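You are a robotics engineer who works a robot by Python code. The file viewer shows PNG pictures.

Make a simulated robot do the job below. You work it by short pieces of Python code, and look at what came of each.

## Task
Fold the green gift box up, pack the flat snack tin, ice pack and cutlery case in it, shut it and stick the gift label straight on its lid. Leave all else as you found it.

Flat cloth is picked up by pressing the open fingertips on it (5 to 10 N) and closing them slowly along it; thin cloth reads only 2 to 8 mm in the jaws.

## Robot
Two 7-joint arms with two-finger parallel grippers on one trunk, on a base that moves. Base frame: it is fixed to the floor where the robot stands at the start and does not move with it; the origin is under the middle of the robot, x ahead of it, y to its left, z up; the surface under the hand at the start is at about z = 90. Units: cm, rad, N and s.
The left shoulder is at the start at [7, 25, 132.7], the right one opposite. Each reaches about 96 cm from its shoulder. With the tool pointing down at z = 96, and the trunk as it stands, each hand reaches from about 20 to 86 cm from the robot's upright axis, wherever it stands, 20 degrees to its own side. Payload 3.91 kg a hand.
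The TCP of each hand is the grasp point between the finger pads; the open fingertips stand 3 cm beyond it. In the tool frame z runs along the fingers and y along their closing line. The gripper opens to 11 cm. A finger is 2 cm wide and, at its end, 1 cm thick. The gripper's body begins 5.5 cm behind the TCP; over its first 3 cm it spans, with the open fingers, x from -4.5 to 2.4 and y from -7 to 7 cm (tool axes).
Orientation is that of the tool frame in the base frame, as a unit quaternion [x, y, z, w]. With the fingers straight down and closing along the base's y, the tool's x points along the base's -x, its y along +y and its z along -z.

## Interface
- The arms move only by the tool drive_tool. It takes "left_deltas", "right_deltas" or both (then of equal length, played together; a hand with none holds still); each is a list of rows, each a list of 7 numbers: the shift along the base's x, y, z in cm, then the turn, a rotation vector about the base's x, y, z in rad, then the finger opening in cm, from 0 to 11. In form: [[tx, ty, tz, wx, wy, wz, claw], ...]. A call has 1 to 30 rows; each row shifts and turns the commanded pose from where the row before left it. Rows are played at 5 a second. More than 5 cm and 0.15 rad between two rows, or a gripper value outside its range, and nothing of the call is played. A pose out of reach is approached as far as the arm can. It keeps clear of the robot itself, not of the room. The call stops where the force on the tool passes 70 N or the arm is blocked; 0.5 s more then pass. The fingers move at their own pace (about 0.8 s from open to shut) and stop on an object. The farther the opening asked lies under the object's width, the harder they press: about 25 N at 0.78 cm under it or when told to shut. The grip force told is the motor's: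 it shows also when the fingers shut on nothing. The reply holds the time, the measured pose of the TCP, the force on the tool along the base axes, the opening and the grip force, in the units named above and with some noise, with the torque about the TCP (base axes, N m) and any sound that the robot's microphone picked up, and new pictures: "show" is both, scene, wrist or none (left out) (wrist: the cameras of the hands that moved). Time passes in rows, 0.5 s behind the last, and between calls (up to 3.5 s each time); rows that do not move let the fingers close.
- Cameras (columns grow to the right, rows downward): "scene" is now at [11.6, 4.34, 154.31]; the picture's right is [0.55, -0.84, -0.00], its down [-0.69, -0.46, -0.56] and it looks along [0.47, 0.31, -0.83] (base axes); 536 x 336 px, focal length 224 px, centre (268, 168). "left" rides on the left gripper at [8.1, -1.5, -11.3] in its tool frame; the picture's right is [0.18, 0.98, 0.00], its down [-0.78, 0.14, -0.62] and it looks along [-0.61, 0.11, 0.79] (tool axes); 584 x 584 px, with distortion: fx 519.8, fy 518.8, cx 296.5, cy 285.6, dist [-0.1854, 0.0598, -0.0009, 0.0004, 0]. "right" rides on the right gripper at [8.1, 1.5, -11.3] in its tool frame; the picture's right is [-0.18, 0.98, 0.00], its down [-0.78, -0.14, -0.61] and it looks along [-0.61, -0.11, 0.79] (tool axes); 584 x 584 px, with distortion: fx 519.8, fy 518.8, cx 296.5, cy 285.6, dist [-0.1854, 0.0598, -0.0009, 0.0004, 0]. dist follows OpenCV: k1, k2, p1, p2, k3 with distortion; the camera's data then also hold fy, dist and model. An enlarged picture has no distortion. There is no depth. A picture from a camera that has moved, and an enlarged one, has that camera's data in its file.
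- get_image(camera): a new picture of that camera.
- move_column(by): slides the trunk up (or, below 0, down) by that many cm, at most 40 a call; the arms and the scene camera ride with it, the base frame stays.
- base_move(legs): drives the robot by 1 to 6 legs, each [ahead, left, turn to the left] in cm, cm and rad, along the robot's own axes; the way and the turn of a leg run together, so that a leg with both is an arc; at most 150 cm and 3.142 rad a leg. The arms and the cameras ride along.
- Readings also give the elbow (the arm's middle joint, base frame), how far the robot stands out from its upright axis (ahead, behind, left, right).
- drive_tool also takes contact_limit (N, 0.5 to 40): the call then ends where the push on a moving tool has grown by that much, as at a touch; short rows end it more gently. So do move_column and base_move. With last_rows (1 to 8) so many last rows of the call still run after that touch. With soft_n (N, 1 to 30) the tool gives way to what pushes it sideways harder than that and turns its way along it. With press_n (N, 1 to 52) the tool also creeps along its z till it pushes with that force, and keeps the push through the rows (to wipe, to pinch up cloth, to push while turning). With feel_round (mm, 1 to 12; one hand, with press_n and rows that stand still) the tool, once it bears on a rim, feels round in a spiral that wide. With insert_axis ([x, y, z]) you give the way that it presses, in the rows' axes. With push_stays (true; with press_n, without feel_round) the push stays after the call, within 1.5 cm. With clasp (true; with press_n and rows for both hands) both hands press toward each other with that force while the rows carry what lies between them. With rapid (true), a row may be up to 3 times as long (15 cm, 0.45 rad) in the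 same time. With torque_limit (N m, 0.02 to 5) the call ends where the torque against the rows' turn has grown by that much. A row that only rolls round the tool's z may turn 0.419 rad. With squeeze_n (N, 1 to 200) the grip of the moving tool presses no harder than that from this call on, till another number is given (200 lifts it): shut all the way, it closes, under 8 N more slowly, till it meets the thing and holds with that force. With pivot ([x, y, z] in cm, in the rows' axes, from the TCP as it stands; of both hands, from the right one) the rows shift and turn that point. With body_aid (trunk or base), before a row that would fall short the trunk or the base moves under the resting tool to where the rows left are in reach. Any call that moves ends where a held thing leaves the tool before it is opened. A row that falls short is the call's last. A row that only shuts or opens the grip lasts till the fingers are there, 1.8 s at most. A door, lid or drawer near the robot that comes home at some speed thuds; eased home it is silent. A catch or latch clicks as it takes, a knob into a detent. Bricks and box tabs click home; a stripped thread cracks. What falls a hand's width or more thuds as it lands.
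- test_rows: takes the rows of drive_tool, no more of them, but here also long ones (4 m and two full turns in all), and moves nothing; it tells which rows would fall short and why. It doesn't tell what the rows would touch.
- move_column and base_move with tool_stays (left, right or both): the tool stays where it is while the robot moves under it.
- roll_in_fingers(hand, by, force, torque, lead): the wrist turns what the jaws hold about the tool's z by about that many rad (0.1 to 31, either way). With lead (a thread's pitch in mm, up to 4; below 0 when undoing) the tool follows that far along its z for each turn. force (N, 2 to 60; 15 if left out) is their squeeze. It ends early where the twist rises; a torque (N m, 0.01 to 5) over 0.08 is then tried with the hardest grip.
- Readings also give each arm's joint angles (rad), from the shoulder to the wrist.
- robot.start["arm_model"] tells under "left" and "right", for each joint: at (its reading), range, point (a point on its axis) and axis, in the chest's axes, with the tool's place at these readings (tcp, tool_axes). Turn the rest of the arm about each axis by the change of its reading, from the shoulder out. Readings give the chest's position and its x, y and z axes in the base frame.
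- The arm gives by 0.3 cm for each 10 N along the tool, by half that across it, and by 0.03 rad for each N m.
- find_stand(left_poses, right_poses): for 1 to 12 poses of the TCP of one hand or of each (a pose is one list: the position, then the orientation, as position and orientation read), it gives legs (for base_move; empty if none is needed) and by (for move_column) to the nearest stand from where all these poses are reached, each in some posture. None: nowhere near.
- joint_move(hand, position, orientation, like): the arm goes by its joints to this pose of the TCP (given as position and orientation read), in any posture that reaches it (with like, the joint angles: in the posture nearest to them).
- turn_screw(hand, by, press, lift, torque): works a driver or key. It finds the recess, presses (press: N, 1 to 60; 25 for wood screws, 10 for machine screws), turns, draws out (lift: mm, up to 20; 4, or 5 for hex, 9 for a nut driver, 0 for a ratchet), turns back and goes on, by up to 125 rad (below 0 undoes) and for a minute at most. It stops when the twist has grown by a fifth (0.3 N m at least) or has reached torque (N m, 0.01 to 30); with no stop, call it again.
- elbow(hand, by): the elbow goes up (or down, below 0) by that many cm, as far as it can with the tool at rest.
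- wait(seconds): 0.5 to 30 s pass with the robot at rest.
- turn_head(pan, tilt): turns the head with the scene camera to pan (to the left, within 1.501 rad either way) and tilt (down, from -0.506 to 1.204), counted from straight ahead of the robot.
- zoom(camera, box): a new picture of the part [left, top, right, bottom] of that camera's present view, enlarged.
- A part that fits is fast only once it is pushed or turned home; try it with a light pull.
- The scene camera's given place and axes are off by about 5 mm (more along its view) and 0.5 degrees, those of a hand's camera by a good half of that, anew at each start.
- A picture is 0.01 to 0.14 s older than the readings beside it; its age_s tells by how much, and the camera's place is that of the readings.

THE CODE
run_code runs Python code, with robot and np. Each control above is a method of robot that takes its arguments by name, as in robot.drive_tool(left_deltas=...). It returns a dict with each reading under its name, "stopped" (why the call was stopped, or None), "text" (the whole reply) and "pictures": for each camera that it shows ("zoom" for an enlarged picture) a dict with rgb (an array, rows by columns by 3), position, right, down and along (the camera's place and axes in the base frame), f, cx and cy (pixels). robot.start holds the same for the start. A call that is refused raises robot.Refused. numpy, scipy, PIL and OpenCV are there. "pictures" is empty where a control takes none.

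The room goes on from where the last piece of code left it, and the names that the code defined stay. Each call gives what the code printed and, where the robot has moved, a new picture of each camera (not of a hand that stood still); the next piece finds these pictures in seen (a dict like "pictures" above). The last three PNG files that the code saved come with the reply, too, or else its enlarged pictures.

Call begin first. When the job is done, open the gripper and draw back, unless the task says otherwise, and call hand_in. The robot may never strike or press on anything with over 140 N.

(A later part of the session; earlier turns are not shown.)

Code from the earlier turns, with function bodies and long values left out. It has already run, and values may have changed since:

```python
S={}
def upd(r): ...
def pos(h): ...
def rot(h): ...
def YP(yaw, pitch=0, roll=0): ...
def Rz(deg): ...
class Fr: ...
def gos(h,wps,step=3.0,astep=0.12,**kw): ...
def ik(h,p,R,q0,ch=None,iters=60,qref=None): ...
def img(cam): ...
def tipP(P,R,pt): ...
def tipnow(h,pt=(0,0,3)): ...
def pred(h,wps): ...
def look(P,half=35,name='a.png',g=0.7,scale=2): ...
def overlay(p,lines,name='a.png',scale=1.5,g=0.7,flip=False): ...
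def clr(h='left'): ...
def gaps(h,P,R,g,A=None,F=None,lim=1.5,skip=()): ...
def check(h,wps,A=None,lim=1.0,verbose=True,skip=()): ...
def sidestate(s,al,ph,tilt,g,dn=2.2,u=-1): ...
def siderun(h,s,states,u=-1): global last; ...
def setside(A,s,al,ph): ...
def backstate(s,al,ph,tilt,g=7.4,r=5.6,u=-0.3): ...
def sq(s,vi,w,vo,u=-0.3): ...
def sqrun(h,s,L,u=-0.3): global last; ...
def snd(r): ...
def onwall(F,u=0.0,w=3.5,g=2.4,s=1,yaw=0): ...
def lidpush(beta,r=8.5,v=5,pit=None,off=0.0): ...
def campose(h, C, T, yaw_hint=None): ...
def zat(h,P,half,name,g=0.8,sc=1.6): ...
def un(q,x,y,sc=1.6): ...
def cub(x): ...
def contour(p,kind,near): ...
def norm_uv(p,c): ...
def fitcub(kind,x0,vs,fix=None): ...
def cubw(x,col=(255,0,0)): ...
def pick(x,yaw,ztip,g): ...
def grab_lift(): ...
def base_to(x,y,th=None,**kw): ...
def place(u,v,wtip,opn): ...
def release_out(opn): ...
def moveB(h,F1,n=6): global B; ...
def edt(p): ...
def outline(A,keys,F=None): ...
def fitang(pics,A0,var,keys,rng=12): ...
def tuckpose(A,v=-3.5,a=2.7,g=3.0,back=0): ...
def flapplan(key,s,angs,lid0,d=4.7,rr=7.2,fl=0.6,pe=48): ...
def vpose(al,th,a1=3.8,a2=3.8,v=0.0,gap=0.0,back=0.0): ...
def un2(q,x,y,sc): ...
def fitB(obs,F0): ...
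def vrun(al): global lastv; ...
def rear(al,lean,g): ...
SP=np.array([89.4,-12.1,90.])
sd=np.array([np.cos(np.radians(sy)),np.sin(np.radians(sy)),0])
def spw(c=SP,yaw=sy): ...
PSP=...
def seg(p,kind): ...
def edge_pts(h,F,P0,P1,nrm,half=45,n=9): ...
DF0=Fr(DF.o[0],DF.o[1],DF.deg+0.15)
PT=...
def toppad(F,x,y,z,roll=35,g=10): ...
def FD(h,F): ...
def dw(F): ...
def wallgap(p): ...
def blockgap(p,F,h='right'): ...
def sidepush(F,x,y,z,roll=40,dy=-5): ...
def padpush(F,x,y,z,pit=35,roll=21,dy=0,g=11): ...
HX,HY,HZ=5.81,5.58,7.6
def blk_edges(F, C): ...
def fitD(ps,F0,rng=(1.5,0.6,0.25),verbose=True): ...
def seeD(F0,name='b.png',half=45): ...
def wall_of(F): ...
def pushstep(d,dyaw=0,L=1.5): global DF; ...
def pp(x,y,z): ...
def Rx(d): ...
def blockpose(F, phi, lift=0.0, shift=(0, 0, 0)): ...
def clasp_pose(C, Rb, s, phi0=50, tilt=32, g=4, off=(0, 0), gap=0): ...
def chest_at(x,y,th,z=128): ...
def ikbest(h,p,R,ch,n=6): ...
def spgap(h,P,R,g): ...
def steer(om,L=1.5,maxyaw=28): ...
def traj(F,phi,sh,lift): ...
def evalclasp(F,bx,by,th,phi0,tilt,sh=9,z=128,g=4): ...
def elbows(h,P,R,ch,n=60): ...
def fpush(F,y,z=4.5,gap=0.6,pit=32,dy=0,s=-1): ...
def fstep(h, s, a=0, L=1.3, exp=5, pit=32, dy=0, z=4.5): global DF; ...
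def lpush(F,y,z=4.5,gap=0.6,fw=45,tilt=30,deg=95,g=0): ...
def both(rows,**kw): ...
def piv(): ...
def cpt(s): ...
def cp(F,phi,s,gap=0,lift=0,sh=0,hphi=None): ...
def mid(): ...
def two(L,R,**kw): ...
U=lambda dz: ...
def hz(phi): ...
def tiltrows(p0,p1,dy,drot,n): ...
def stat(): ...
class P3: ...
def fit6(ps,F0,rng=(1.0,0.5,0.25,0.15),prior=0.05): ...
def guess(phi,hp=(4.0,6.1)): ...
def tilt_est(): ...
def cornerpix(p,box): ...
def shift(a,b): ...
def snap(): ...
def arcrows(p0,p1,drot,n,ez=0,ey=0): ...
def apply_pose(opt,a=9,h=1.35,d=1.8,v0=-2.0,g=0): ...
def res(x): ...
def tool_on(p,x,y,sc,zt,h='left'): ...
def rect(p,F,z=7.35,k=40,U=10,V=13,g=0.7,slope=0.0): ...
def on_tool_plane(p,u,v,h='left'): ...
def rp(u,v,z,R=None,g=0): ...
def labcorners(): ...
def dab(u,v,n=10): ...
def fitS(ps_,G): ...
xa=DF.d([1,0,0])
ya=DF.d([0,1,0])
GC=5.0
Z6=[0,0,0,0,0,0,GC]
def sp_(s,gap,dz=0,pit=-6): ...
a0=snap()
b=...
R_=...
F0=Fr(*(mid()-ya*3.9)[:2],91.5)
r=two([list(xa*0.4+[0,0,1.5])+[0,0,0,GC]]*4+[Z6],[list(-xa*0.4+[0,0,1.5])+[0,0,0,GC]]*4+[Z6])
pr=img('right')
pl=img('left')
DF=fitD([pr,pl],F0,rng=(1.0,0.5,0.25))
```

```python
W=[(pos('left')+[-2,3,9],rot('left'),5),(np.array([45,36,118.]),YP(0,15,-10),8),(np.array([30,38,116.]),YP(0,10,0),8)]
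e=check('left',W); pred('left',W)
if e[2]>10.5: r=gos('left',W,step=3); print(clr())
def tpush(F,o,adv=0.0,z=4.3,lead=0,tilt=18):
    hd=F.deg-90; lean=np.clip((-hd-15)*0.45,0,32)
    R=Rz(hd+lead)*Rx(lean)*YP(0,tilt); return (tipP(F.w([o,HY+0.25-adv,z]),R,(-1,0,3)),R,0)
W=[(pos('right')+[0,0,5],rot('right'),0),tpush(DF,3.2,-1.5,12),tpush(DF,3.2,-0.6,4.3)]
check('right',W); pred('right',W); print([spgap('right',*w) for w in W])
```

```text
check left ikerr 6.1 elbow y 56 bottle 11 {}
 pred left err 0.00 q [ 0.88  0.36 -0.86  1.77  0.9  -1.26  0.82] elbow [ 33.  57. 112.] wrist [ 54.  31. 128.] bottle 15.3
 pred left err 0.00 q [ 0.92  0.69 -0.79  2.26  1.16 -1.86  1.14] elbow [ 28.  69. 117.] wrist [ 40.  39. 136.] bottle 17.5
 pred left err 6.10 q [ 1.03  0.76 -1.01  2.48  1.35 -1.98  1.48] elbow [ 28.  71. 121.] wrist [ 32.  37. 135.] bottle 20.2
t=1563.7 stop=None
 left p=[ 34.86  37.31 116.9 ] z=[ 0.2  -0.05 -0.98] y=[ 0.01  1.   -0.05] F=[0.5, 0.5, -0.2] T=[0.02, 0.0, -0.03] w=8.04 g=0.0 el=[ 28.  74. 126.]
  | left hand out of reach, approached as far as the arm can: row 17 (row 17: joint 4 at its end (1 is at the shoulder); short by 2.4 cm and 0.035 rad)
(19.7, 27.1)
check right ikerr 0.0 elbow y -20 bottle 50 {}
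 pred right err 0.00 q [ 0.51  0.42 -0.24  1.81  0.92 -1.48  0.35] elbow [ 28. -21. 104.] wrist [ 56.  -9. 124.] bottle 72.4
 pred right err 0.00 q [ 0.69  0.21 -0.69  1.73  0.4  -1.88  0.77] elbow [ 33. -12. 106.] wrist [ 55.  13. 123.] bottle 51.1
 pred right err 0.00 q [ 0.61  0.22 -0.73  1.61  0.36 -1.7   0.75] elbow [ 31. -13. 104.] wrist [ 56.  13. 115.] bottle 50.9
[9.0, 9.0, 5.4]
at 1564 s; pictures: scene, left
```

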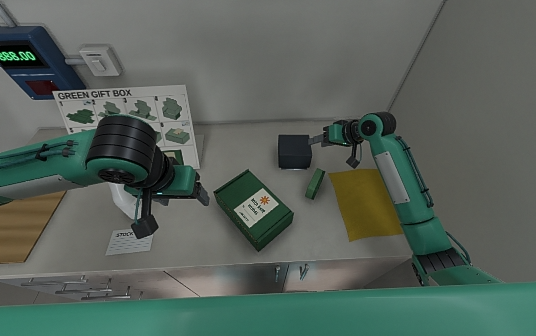

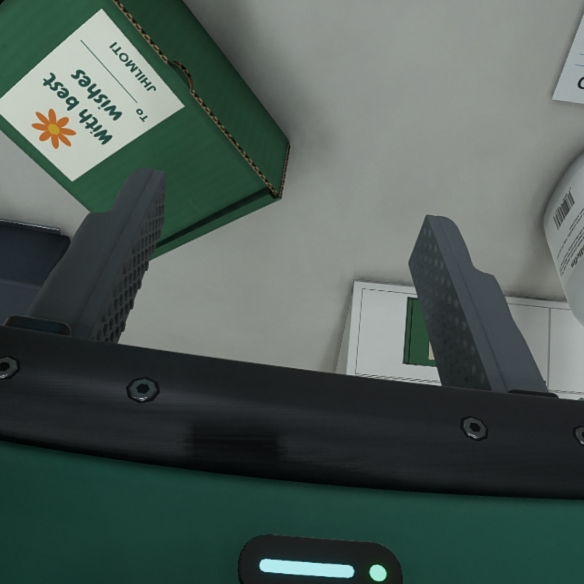

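```python
r=gos('right',W[:2],step=2.5,quiet=True); r=upd(robot.elbow(hand='right',by=6)); print(S['right_elbow'])
r=gos('right',W[2:],step=1.5,contact_limit=5)
def tstep(o,L=1.5,lead=-5,exp=-3):
    global DF
    w=tpush(DF,o,L+0.45,lead=lead); wg=wallgap(w); e=check('right',[w],verbose=False)
    if min(wg)<0.8 or e[0]>0.3 or e[1]<-29.5: print('no',wg,e); return False
    r=gos('right',[w],step=0.5,quiet=True,contact_limit=20)
    oo=DF.o+DF.d([0,-L*0.8,0])
    DF=fitD([img('right'),look(oo+[0,0,3],42,None)],Fr(oo[0],oo[1],DF.deg+exp*L),verbose=False)
    print(DF.o[:2].round(2),round(DF.deg,1),'tip',DF.l(tipnow('right',(-1,0,3))).round(1),FD('right',DF),'wall',wall_of(DF)[:2],'el',np.round(S['right_elbow']),r['stopped'])
    return not r['bad']
for i in range(4):
    if not tstep(3.0): break
p=img('right'); overlay(p,dw(DF),'c.png',1.5,flip=True)
p=look(DF.w([0,0,3]),45,None); overlay(p,dw(DF),'b.png',2)
```

```text
[36.77, -18.38, 111.21]
t=1571.5 stop=None
 right p=[61.3  12.76 96.97] z=[ 0.3   0.01 -0.95] y=[-0.04  1.    0.  ] F=[0.2, -0.1, -0.9] T=[0.02, -0.04, -0.03] w=0.02 g=19.3 el=[ 35. -18. 109.]
[70.39 10.47] 90.5 tip [2.7 5.1 4.2] [ 1.  10.6  0. ] wall [27.2 16. ] el [ 36. -16. 109.] None
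[71.44 10.73] 86.3 tip [2.4 5.2 4.3] [ 0.4 12.  -0.8] wall [25.6 14.6] el [ 36. -15. 110.] None
[72.06 10.87] 88.1 tip [3.  4.4 4.1] [ 0.9 12.1  0. ] wall [25.2 14.1] el [ 37. -14. 110.] None
[72.56 10.83] 84.8 tip [2.8 4.7 4.3] [ 2.5 11.2 -1. ] wall [24.3 13.3] el [ 37. -14. 110.] None
at 1576 s; pictures: scene, right, c.png, b.png
```

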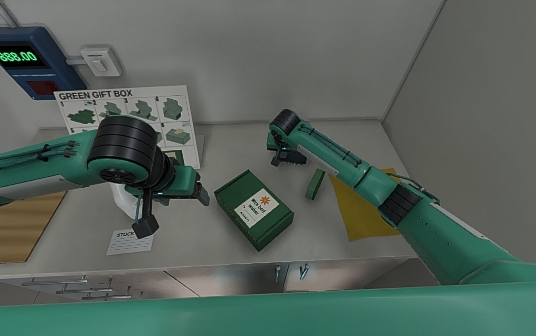

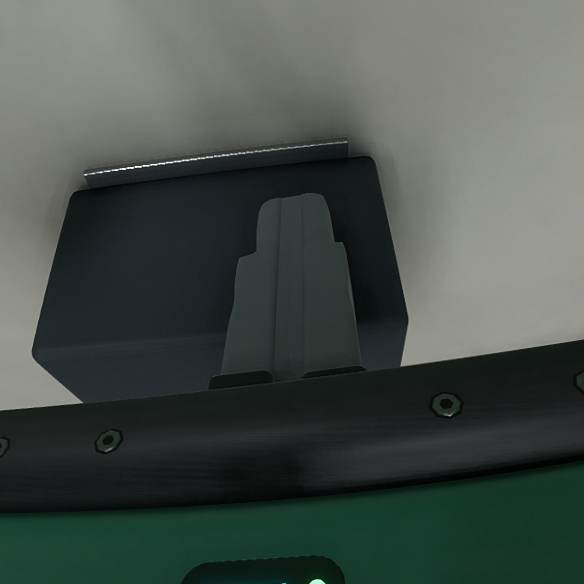

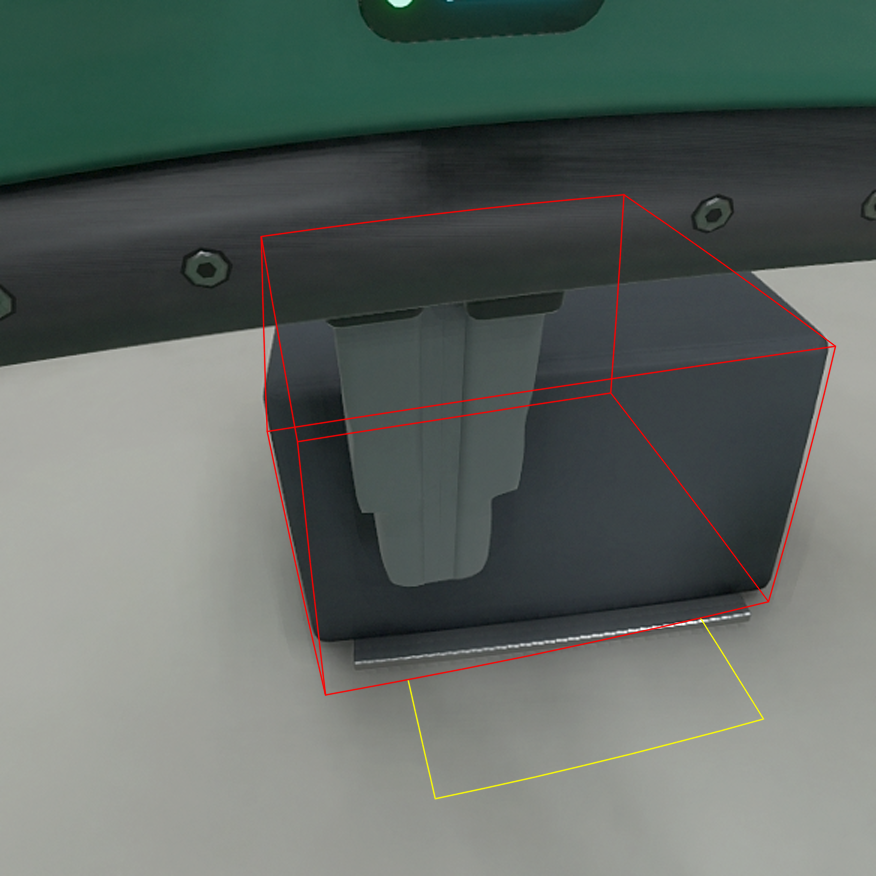

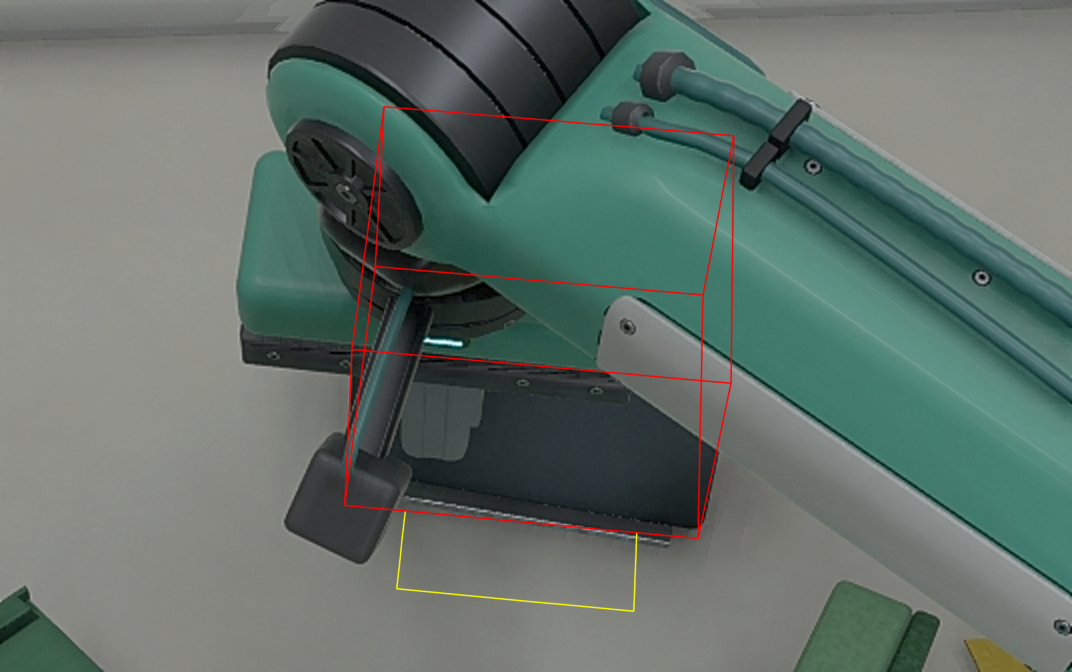

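```python
_be=blk_edges
def blk_edges(F,C):
    E=_be(F,C)
    if F.l(C)[1]>7: E.append((np.array([-4.4,6.2,0.3]),np.array([4.4,6.2,0.3])))
    return E
def dw(F): 
    c=np.array([F.w([a*HX,b*HY,z]) for z in(0.04,7.55) for a,b in((1,1),(1,-1),(-1,-1),(-1,1))]); col=(255,0,0)
    return [(c[[0,1,2,3,0]],col),(c[[4,5,6,7,4]],col),(np.array([F.w([-4.8,6.2,0.3]),F.w([4.8,6.2,0.3])]),(255,255,0))]+[(c[[i,i+4]],col) for i in range(4)]
p=img('right'); DF=fitD([p],Fr(73.6,10.6,82),rng=(1.0,0.5,0.25)); print(DF.l(tipnow('right',(-1,0,3))))
def tstep(o,L=1.5,lead=-5,exp=-3):
    global DF
    t=DF.l(tipnow('right',(-1,0,3)))
    w=tpush(DF,o,L+0.25+(HY+0.25-t[1]),lead=lead); wg=wallgap(w); e=check('right',[w],verbose=False)
    if min(wg)<0.8 or e[0]>0.3 or e[1]<-29.5: print('no',wg,e); return False
    r=gos('right',[w],step=0.5,quiet=True,contact_limit=20)
    oo=DF.o+DF.d([0,-L*0.8,0])
    DF=fitD([img('right')],Fr(oo[0],oo[1],DF.deg+exp*L),rng=(1.0,0.5,0.25),verbose=False)
    print(DF.o[:2].round(2),round(DF.deg,1),'tip',DF.l(tipnow('right',(-1,0,3))).round(1),FD('right',DF),'wall',wall_of(DF)[:2],'el',np.round(S['right_elbow']),r['stopped'])
    return not r['bad']
for i in range(4):
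    if not tstep(3.9): break
p=img('right'); overlay(p,dw(DF),'c.png',1.5,flip=True)
```

```text
fitD [73.07 10.11 75.83] n 44 med 0.039
[2.65 5.77 4.34]
[74.64 10.06] 70.4 tip [3.  5.7 4.5] [-0.2 10.7 -0.9] wall [20.5 10.3] el [ 38. -11. 111.] None
[75.95  9.72] 63.1 tip [3.3 5.8 4.3] [-0.1 11.7 -0.2] wall [18.2  8.6] el [ 39.  -9. 111.] None
[77.03  9.36] 57.0 tip [3.1 5.5 4.4] [ 0.3 10.9  0.1] wall [16.3  7.4] el [ 39.  -8. 112.] None
[78.27  8.69] 51.5 tip [3.6 5.7 4.3] [-0.5 11.6  0.6] wall [14.4  6.1] el [ 39.  -7. 112.] None
at 1582 s; pictures: scene, right, c.png
```

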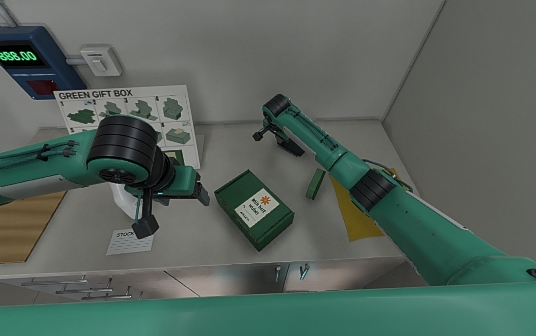

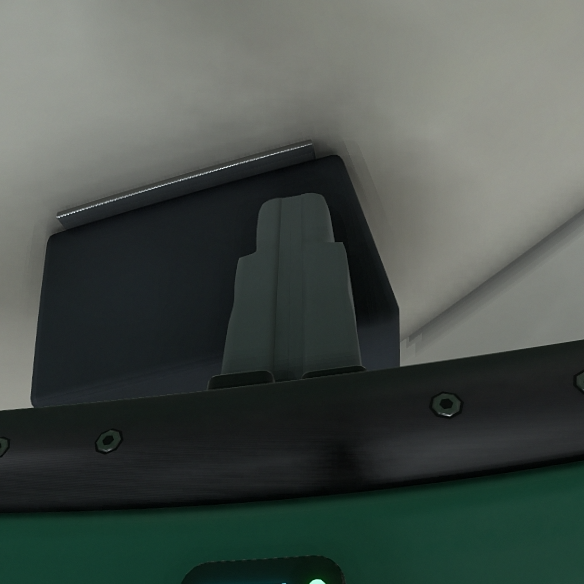

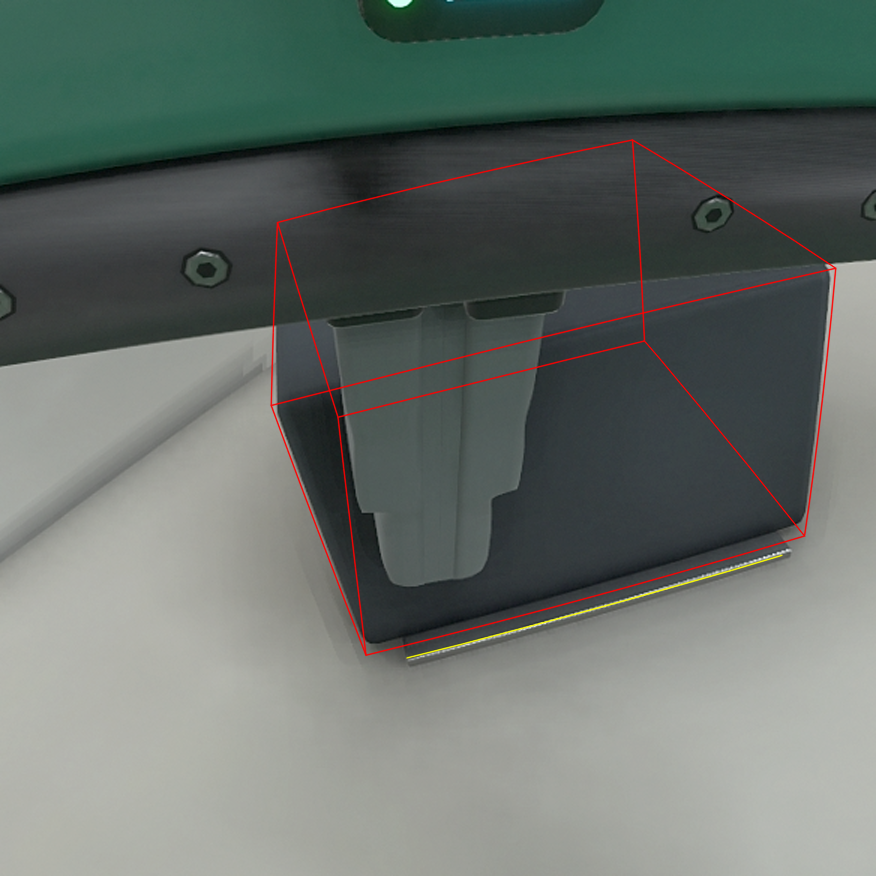

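```python
for i in range(8):
    if DF.deg<21: break
    if not tstep(3.9 if DF.deg>28 else 2.5): break
p=img('right'); overlay(p,dw(DF),'c.png',1.5,flip=True)
```

```text
[79.13  7.89] 43.9 tip [3.  5.5 4.2] [-0.1 12.2  0.5] wall [12.5  5.3] el [ 40.  -6. 112.] None
[80.28  6.89] 36.5 tip [3.3 5.7 4.2] [-1.6 11.8 -0.2] wall [10.4  4.4] el [ 40.  -5. 113.] None
[81.15  5.89] 30.2 tip [3.2 5.7 4.3] [-0.3 10.5 -0.1] wall [8.8 3.8] el [ 40.  -5. 113.] None
[82.07  4.83] 25.0 tip [3.3 5.5 4.4] [-0.4 10.5  0.2] wall [7.2 3.2] el [ 41.  -4. 114.] None
[83.03  3.61] 23.8 tip [2.  5.3 4.5] [ 0.9 12.6 -0.5] wall [6.2 2.4] el [ 40.  -6. 114.] None
[83.43  2.25] 19.2 tip [2.3 5.3 4.1] [ 0.1 11.6  0.4] wall [5.3 2.4] el [ 41.  -5. 114.] None
at 1590 s; pictures: scene, right, c.png
```

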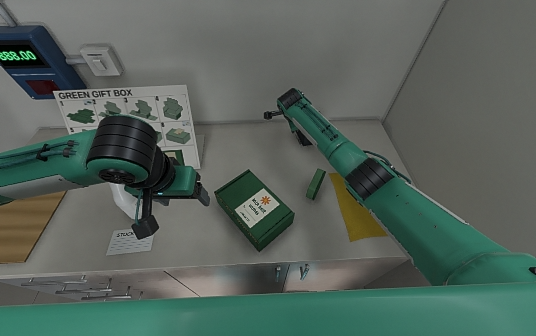

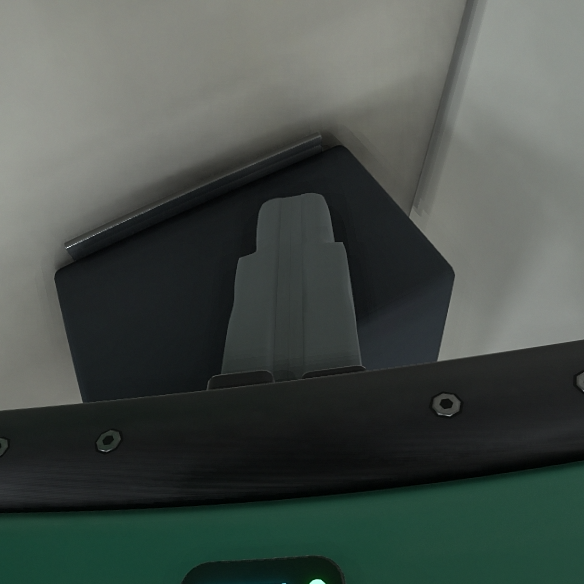

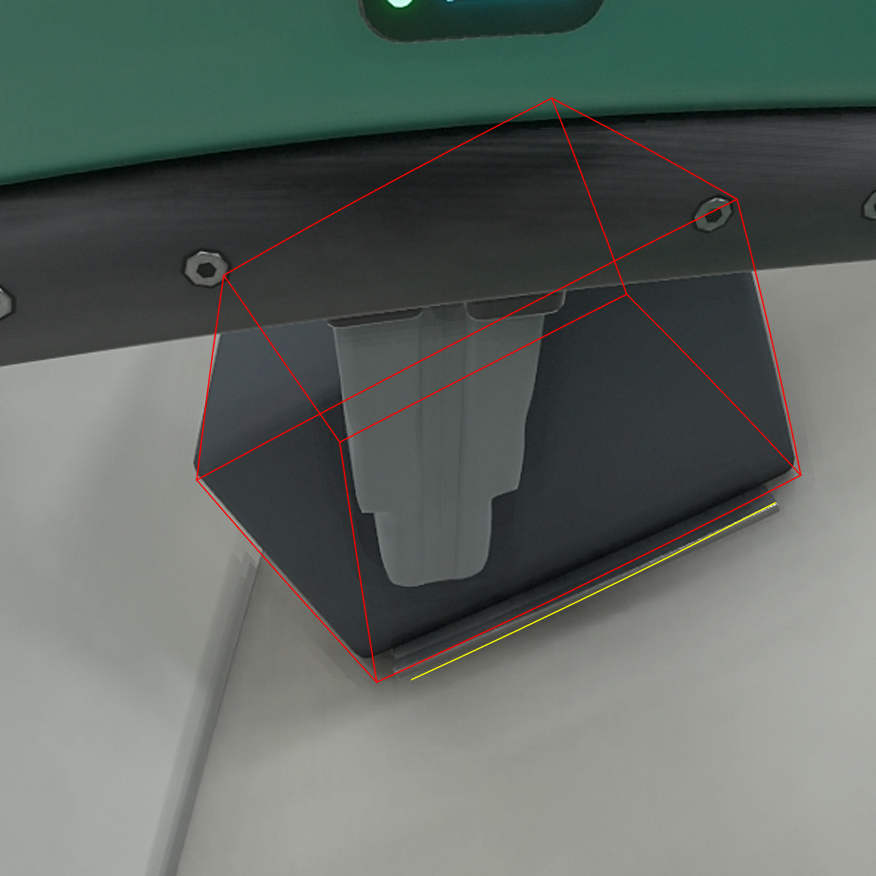

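```python
for i in range(12):
    if DF.o[1]<-11.3: break
    tgt=np.array([87.0,-16.0])-DF.o[:2]; dt=np.degrees(np.arctan2(tgt[1],tgt[0]))+90
    err=DF.deg-dt; o=float(np.clip(err*0.35,-2.5,3.0)); 
    if wall_of(DF)[1]<0.5: o=max(o,1.5)
    if not tstep(o,lead=-float(np.clip(err*0.6,-3,4)),exp=-o*0.9): break
p=img('right'); overlay(p,dw(DF),'c.png',1.5,flip=True)
```

```text
[83.98  0.81] 15.1 tip [2.7 5.2 4.2] [ 0.1 10.8  0.6] wall [4.4 2.2] el [ 41.  -5. 115.] None
[84.18 -0.76] 10.6 tip [1.5 5.5 4.6] [ 0.6 14.3  0.3] wall [3.8 2.5] el [ 40.  -7. 113.] None
[84.43 -2.54] 9.6 tip [0.2 5.4 4.2] [ 1.1 13.3 -0.3] wall [3.6 2.5] el [ 40.  -9. 112.] None
[84.57 -4.41] 11.4 tip [-0.4  5.4  4.2] [ 0.2 13.1  0.5] wall [3.8 2.3] el [ 39. -11. 112.] None
[84.89 -6.42] 13.6 tip [0.1 5.5 4.3] [ 0.3 10.2  0. ] wall [3.8 1.9] el [ 39. -12. 112.] None
[85.14 -7.87] 12.5 tip [0.5 5.5 4.3] [ 0.  12.2  0.1] wall [3.5 1.9] el [ 39. -13. 112.] None
[85.39 -9.94] 13.7 tip [0.2 5.6 4.4] [-0.3  9.2  0. ] wall [3.6 1.7] el [ 39. -14. 112.] None
[ 85.64 -11.47] 15.6 tip [-0.1  5.5  4.4] [ 0.1 14.3 -0.2] wall [3.6 1.4] el [ 38. -16. 112.] None
at 1601 s; pictures: scene, right, c.png
```

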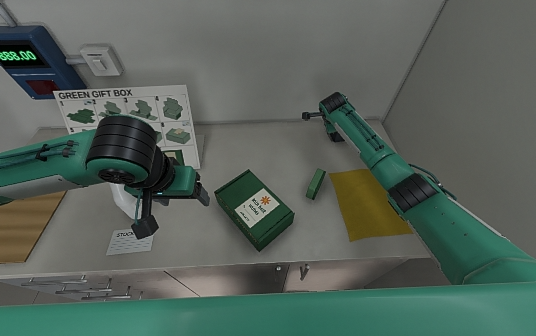

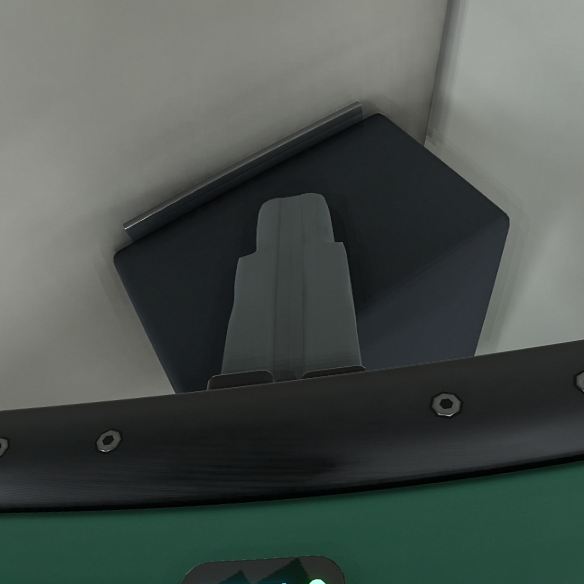

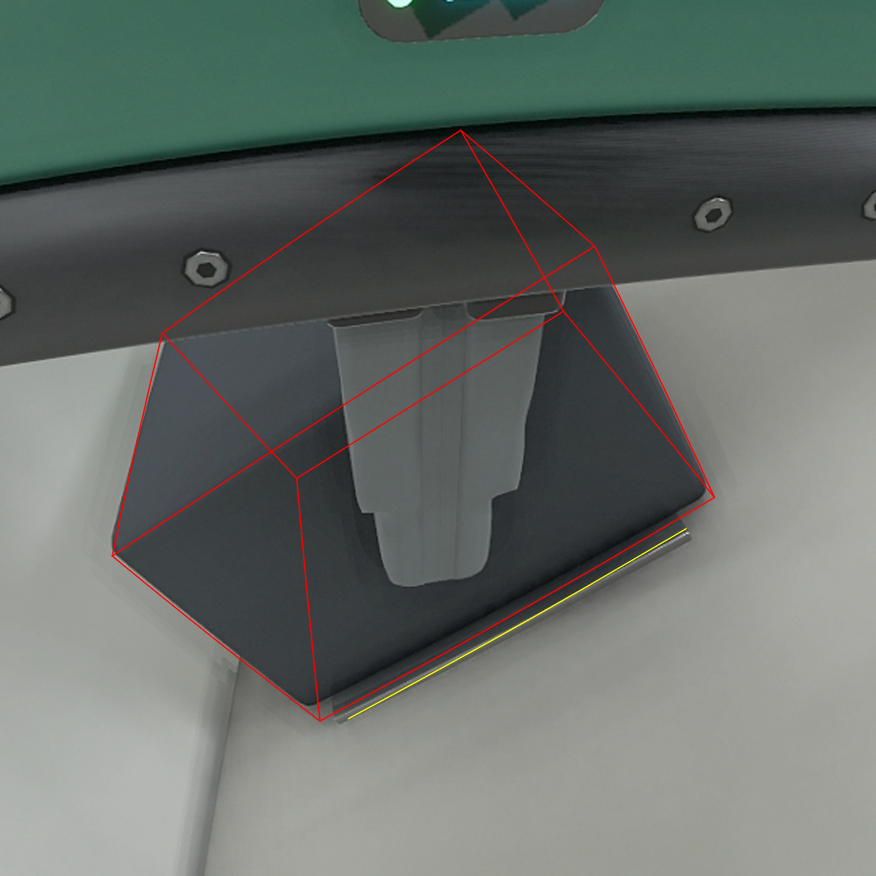

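```python
r=upd(robot.move_column(by=-6,tool_stays='right')); print(r['stopped'],S['chest position'],S['right_elbow'],clr())
def tpush(F,o,adv=0.0,z=5.0,lead=0,tilt=16):
    hd=F.deg-90; lean=np.clip(32+(-hd-75)*0.35,32,44)
    R=Rz(hd+lead)*Rx(lean)*YP(0,tilt); return (tipP(F.w([o,HY+0.25-adv,z]),R,(-1,0,3)),R,0)
for F in (Fr(86,-13,12),Fr(86.4,-17,-5),Fr(85.9,-21.5,-22)):
    w=tpush(F,3.6,0.25,lead=-4); print(wallgap(w),blockgap(w,F)); pred('right',[w])
```

```text
None [-1.35, 18.05, 129.23] [38.72, -16.36, 107.85] (16.6, 27.0)
(23.8, 4.2) {'tip1': 0.1, 'fin1': 0.8, 'tip-1': 0.1, 'fin-1': 0.8}
 pred right err 0.00 q [ 1.01  0.26 -0.68  0.88  0.27 -1.21  1.94] elbow [ 41. -14. 110.] wrist [ 76.  -1. 112.] bottle 70.1
(19.9, 1.9) {'tip1': 0.1, 'fin1': 0.7, 'tip-1': 0.1, 'fin-1': 0.8}
 pred right err 0.00 q [ 1.08  0.21 -0.67  0.67  0.09 -1.14  2.23] elbow [ 43. -12. 112.] wrist [ 79.  -3. 111.] bottle 71.2
(13.7, -1.0) {'tip1': 0.1, 'fin1': 0.7, 'tip-1': 0.1, 'fin-1': 0.8}
 pred right err 0.01 q [ 1.23  0.11 -0.69  0.23 -0.07 -1.01  2.52] elbow [ 45.  -7. 118.] wrist [ 81.  -5. 110.] bottle 70.1
at 1602 s; pictures: scene, left
```

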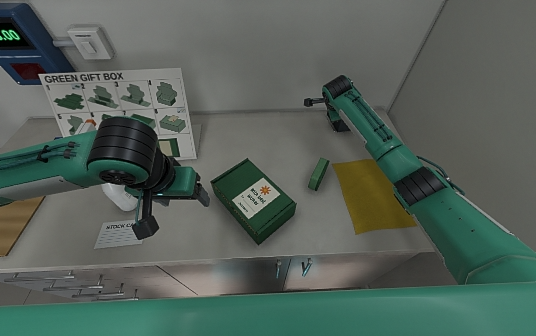

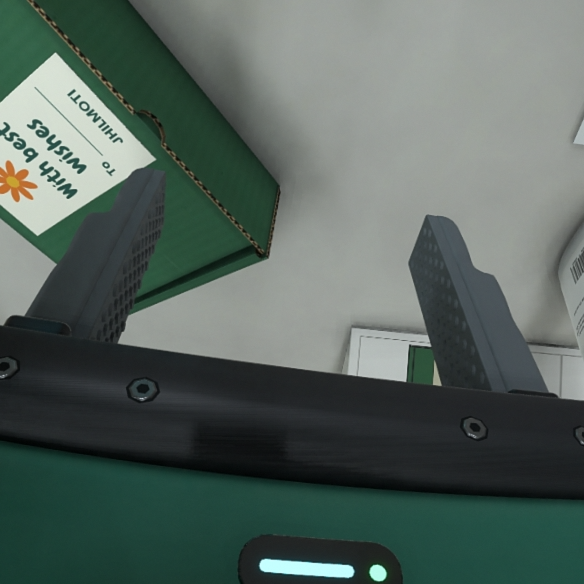

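```python
def tp(F,o,adv,z,lead,tilt,lean):
    R=Rz(F.deg-90+lead)*Rx(lean)*YP(0,tilt); return (tipP(F.w([o,HY+0.25-adv,z]),R,(-1,0,3)),R,0)
F=Fr(85.9,-21.5,-22)
for lean in (44,52,60):
    for tilt in (10,16):
        w=tp(F,3.5,0.25,5.0,-3,tilt,lean); q_,e,pts=ik('right',w[0],w[1],np.array(S['right_joint angles']))
        print(lean,tilt,wallgap(w),{k:v for k,v in blockgap(w,F).items() if k[:3]!='tip'},{k:v for k,v in gaps('right',*w,lim=2).items()},round(e,2),q_.round(2))
```

```text
44 10 (13.8, 0.8) {'fin1': 0.5, 'fin-1': 0.6, 'rail': 0.7} {} 0.0 [ 1.11  0.22 -0.62  0.54 -0.01 -1.07  2.43]
44 16 (13.8, -0.6) {'fin1': 0.7, 'fin-1': 0.8} {} 0.01 [ 1.2   0.14 -0.67  0.32 -0.08 -1.05  2.5 ]
52 10 (13.8, 1.3) {'fin1': 0.6, 'fin-1': 0.6, 'rail': 0.6} {} 0.01 [ 1.03  0.25 -0.63  0.67 -0.14 -1.03  2.56]
52 16 (13.8, 0.4) {'fin1': 0.8, 'fin-1': 0.8} {} 0.0 [ 1.1   0.19 -0.68  0.51 -0.21 -1.06  2.63]
60 10 (13.9, 1.4) {'fin1': 0.5, 'fin-1': 0.6, 'rail': 0.5, 'house': 1.1, 'xbox': 0.5} {} 0.02 [ 0.97  0.26 -0.64  0.73 -0.3  -0.98  2.7 ]
60 16 (13.9, 1.3) {'fin1': 0.8, 'fin-1': 0.8, 'xbox': 0.7} {} 0.0 [ 1.03  0.2  -0.69  0.58 -0.36 -1.03  2.77]
at 1602 s; pictures: none, as the robot has not moved
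```

```python
def tpush(F,o,adv=0.0,z=5.0,lead=0):
    k=np.clip((12-F.deg)/28,0,1); return tp(F,o,adv,z,lead,16-4.5*k,35+17*k)
tstep(1.0,L=1.3,lead=0,exp=-1)
for i in range(10):
    if DF.deg<-21.5 or DF.o[1]<-22.0: break
    need=(DF.deg+24)/max(DF.o[1]+22.3,0.8)   # deg per cm still needed
    o=float(np.clip(need*0.95,0,4.0))
    if not tstep(o,L=1.3,lead=-3,exp=-o): break
p=img('right'); overlay(p,dw(DF)+[(x[0],(0,255,0)) for x in dw(DF0)[:2]],'c.png',1.5,flip=True)
```

```text
[ 85.99 -13.01] 13.7 tip [0.9 5.4 4.9] [ 0.  13.2  0. ] wall [3.2 1.3] el [ 38. -19. 107.] None
[ 86.78 -14.45] 10.3 tip [3.1 5.5 5. ] [ 0.5  9.8 -0.2] wall [2.1 0.9] el [ 40. -15. 109.] None
[ 86.93 -15.38] 3.8 tip [3.6 5.4 5. ] [ 0.6 10.9 -0.3] wall [1.4 1.4] el [ 41. -15. 110.] None
[ 86.84 -16.6 ] -1.3 tip [3.7 5.5 5. ] [-1.1 11.8  0.5] wall [1.1 2.1] el [ 41. -15. 110.] None
[ 87.25 -17.96] -4.5 tip [2.9 5.5 5. ] [ 0.5 11.2 -0.4] wall [0.5 2.2] el [ 40. -15. 110.] None
[ 87.1  -19.26] -10.5 tip [3.5 5.6 5.1] [ 0.7 11.7 -0.3] wall [0.3 3.1] el [ 41. -15. 110.] None
[   6.71 -313.8 ] -83.8 tip [-286.9  116.7    5.1] [-11.5   4.1   2. ] wall [102.5 113.7] el [ 41. -15. 110.] None
at 1611 s; pictures: scene, right, c.png
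```

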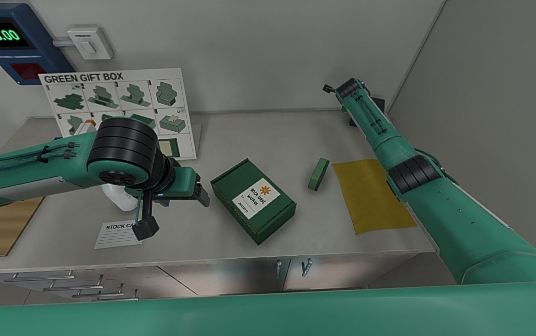

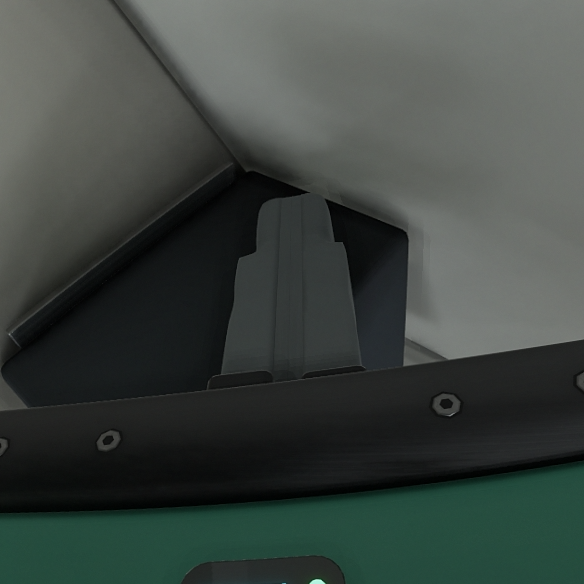

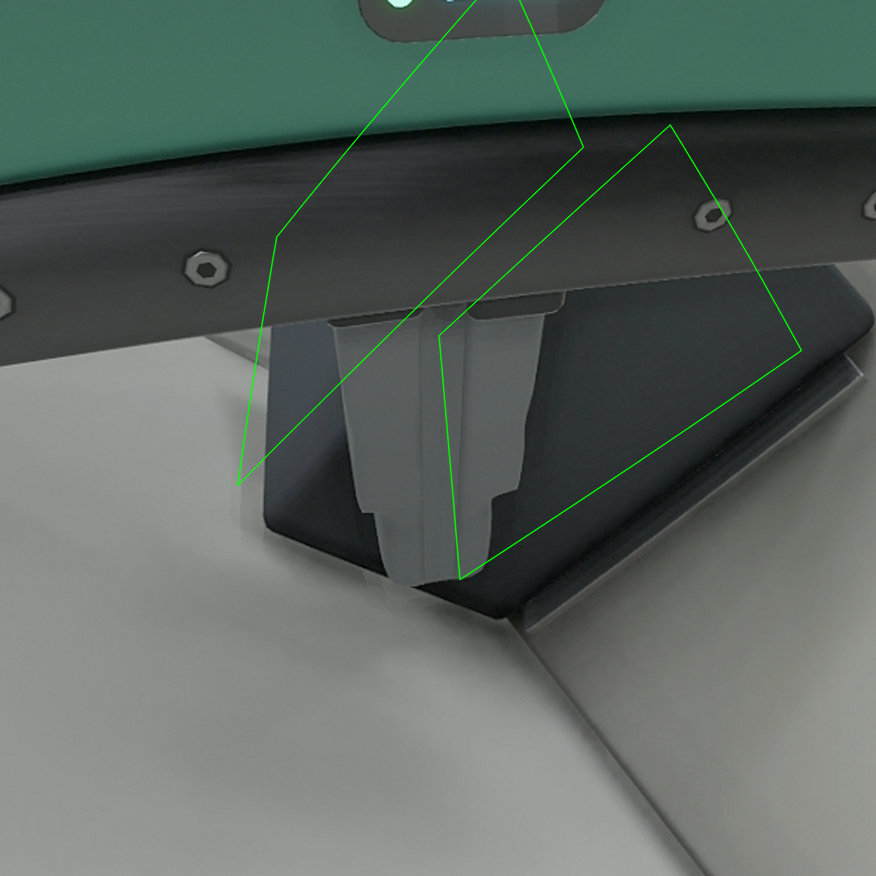

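```python
def safefit(F0,ps):
    best=None
    for rng in ((0.6,0.35,0.2),(0.35,0.2)):
        try: F=fitD(ps,F0,rng=rng,verbose=False)
        except Exception: continue
        if np.linalg.norm(F.o-F0.o)<1.0 and abs(F.deg-F0.deg)<6: return F
    print('fit failed'); return F0
p=img('right'); DF=safefit(Fr(86.85,-20.35,-15),[p]); print(DF.o,DF.deg,DF.l(tipnow('right',(-1,0,3))),wall_of(DF))
overlay(p,dw(DF),'c.png',1.5,flip=True)
```

```text
[ 87.1  -20.56  90.  ] -15.073849553883445 [3.39 5.64 5.06] [ 0.1  3.7  0.9 14.7]
at 1611 s; pictures: c.png
```

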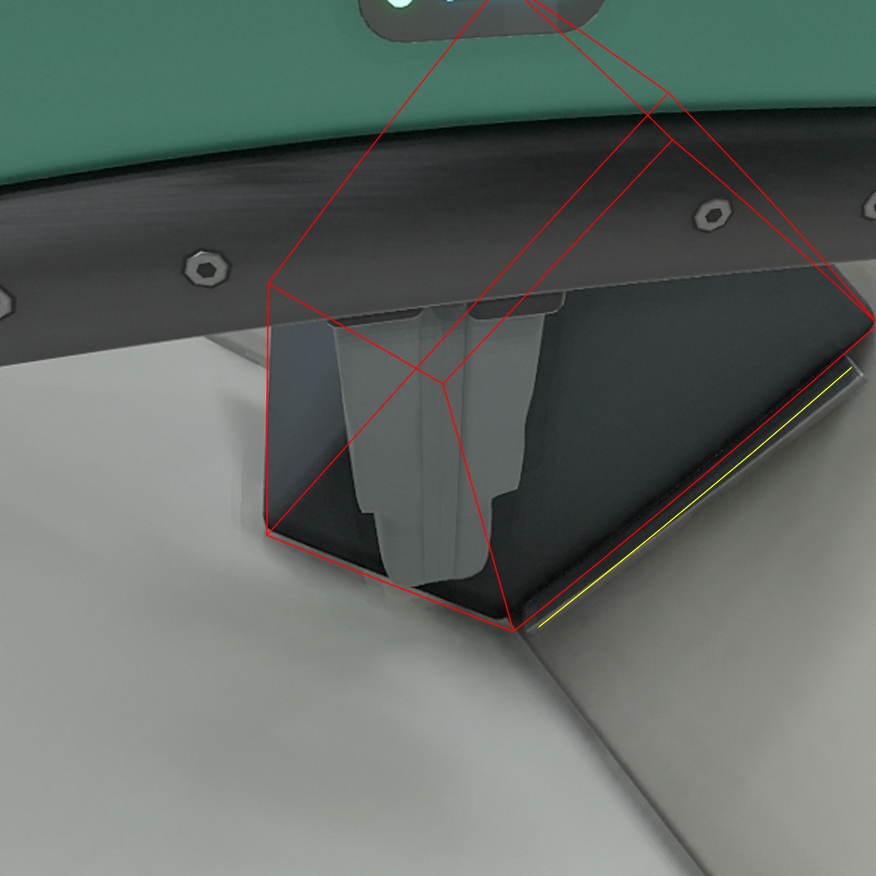

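```python
for i in range(2):
    t=DF.l(tipnow('right',(-1,0,3))); w=tpush(DF,3.8,1.0+0.25+(HY+0.25-t[1]),lead=-3); wg=wallgap(w); print(wg)
    if min(wg)<0.6: break
    r=gos('right',[w],step=0.5,quiet=True,contact_limit=12)
    oo=DF.o+DF.d([0,-0.85,0]); DF=safefit(Fr(oo[0],oo[1],DF.deg-4),[img('right')]); print(DF.o[:2].round(2),round(DF.deg,1),FD('right',DF),wall_of(DF)[:2],r['stopped'])
    if r['bad']: break
W=[(pos('right')+DF.d([0,1.2,0])+[-1.5,0,0],rot('right'),0),(pos('right')+[-6,3,6],rot('right'),0),(np.array([74,-8,108.]),YP(-30,30),0)]
print([wallgap(w) for w in W]); check('right',W); r=gos('right',W,step=2)
p=img('right'); ps=look(DF.w([0,0,3]),45,None); DF=safefit(DF,[p]); print(DF.o,DF.deg,DF0.o,DF0.deg)
overlay(p,dw(DF)+[(x[0],(0,255,0)) for x in dw(DF0)[:2]],'c.png',1.5,flip=True)
```

```text
(14.2, 0.8)
[ 87.02 -20.98] -18.3 [-6.5 15.3  5.1] [0.  4.3] None
(13.1, 0.8)
t=1613.4 stop=stopped in row 2 (right hand): the force on the tool changed by as much as was asked; the commanded pose now lies on the row's line, as far along as the tool got
 right p=[ 90.4  -15.37  96.73] z=[ 0.66 -0.43 -0.62] y=[ 0.59 -0.2   0.78] F=[0.4, 0.0, -0.5] T=[0.01, -0.02, -0.01] w=0.02 g=19.0 el=[ 41. -14. 110.]
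[ 86.92 -21.71] -20.4 [ 0.4  0.1 -0.5] [0.1 4.7] stopped in row 2 (right hand): the force on the tool changed by as much as was asked; the commanded pose now lies on the row's line, as far along as the tool got
[(15.1, 1.8), (17.4, 6.5), (20.4, 16.7)]
check right ikerr 0.0 elbow y -25 bottle 68 {}
t=1618.3 stop=None
 right p=[ 74.04  -7.71 107.99] z=[ 0.44 -0.25 -0.86] y=[0.5  0.87 0.  ] F=[0.2, 1.1, 1.5] T=[0.0, 0.01, 0.0] w=0.02 g=19.1 el=[ 38. -25. 113.]
[ 87.03 -21.45  90.  ] -22.936573659630877 [ 87.16 -22.43  90.  ] -24.735710851467978
at 1618 s; pictures: scene, right, c.png
```

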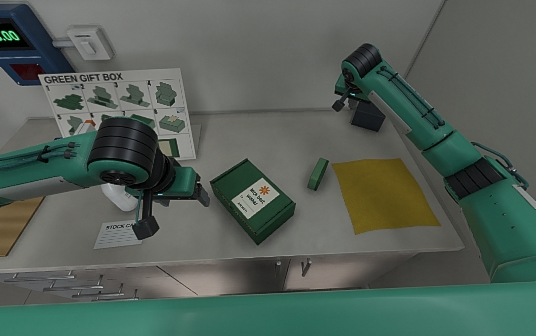

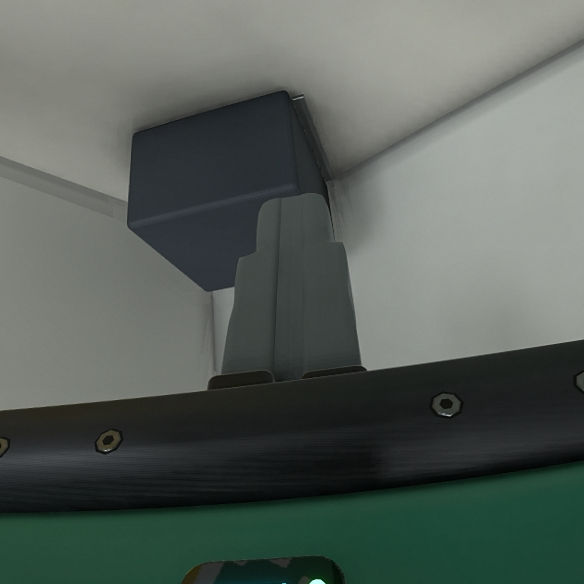

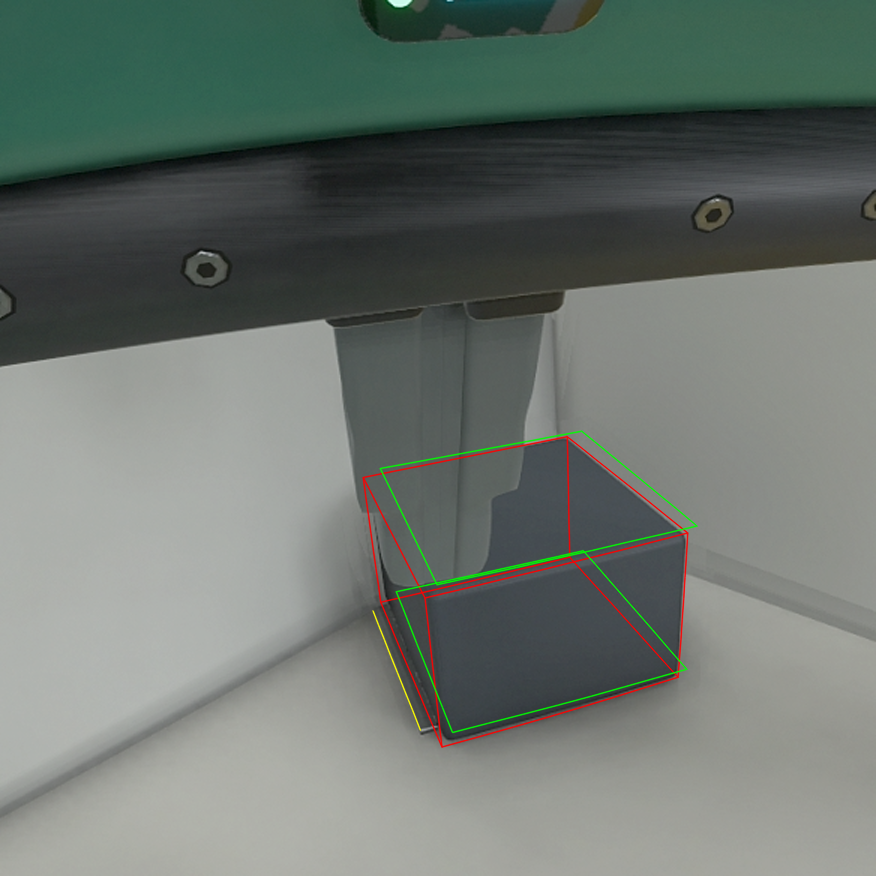

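```python
print(PT[0],PSP[0],SP,sd)
print(gaps('right',PT[0],PT[1],5.5,lim=2.5))
r=gos('right',[(np.array([70,2,110.]),PT[1],5.5)],step=3)
base_to(-4,25,0.07,tool_stays='right'); print(S['right_elbow'],pos('left'),clr())
zt=PT[1].apply([0,0,1]); W=[(PT[0]-zt*8+[0,0,3],PT[1],5.5),(PT[0]-zt*7,PT[1],5.5)]
check('right',W+[(PT[0],PT[1],5.5)]); pred('right',W)
```

```text
[52.8   4.4  95.59] [ 87.24 -11.11  95.79] [ 89.4 -12.1  90. ] [ 0.9  -0.44  0.  ]
{'cam/back': 2.1, 'cam/lid': 1.3, 'cam/br': 1.7, 'cam/dr': 1.3, 'cam/sr': 1.3, 'cam/sr2': 1.3, 'tip1/table': 2.5, 'tip-1/table': 2.5}
t=1620.0 stop=None
 right p=[ 70.04   2.03 110.2 ] z=[ 0.45 -0.22 -0.87] y=[ 0.43  0.9  -0.  ] F=[0.7, 0.0, -0.4] T=[-0.02, -0.01, 0.02] w=5.48 g=0.0 el=[ 40. -21. 113.]
base None [-4.16, 24.73, 0.066]
[36.08, -17.91, 113.28] [ 32.28  44.76 110.96] (19.2, 21.7)
check right ikerr 0.0 elbow y -23 bottle 53 {}
 pred right err 0.00 q [ 0.86  0.73 -0.98  2.22  0.62 -1.98  1.57] elbow [ 31. -23. 110.] wrist [ 41.  10. 122.] bottle 53.5
 pred right err 0.00 q [ 0.8   0.75 -1.02  2.18  0.55 -1.89  1.57] elbow [ 29. -24. 109.] wrist [ 41.  10. 118.] bottle 53.4
at 1622 s; pictures: scene, right, left
```

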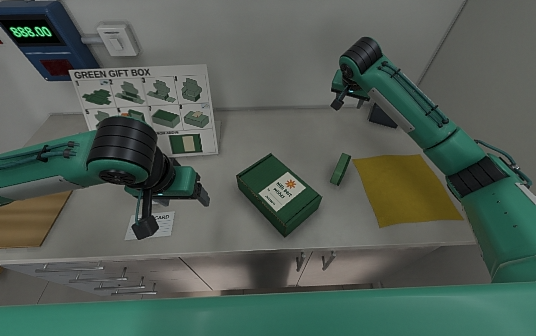

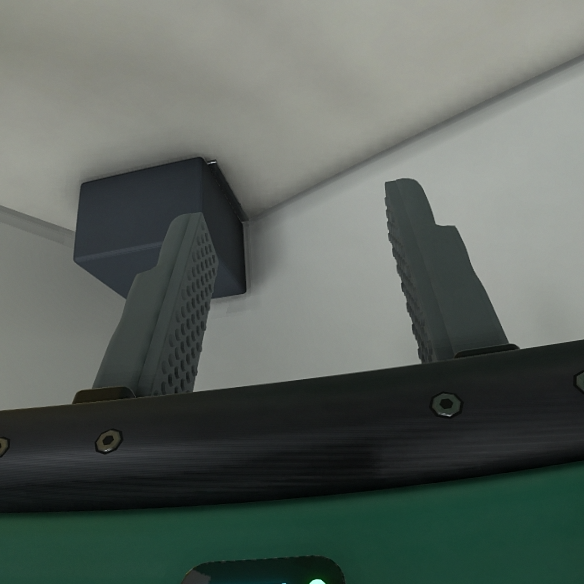

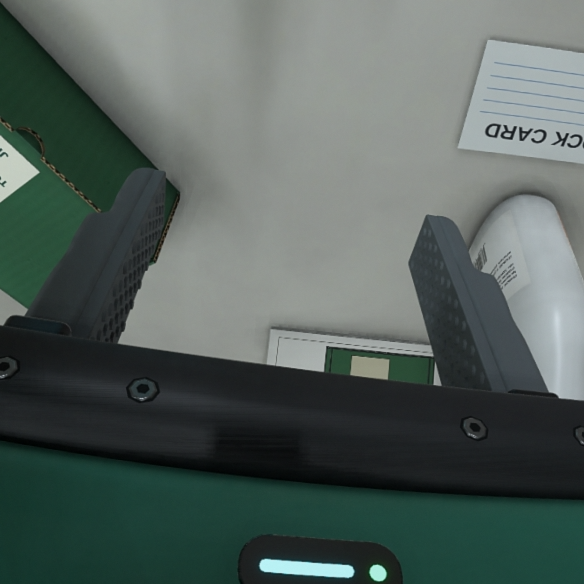

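```python
W=[(PT[0]+[1,-0.5,9],PT[1],5.5),(PT[0]+[0,0,5],PT[1],5.5)]; check('right',W); r=gos('right',W,step=2.5)
c=SP+(PT[0]-PSP[0]); c[2]=90
p=img('right'); overlay(p,spw(c) if isinstance(spw(c)[0],tuple) else [(x,(255,0,0)) for x in spw(c)],'c.png',1.5,flip=True)
```

```text
check right ikerr 0.0 elbow y -22 bottle 55 {}
t=1624.8 stop=None
 right p=[ 52.68   4.48 100.66] z=[ 0.45 -0.22 -0.87] y=[0.43 0.9  0.  ] F=[-0.6, -0.2, 0.0] T=[0.04, 0.0, -0.01] w=5.48 g=0.1 el=[ 28. -23. 107.]
at 1625 s; pictures: scene, right, c.png
```

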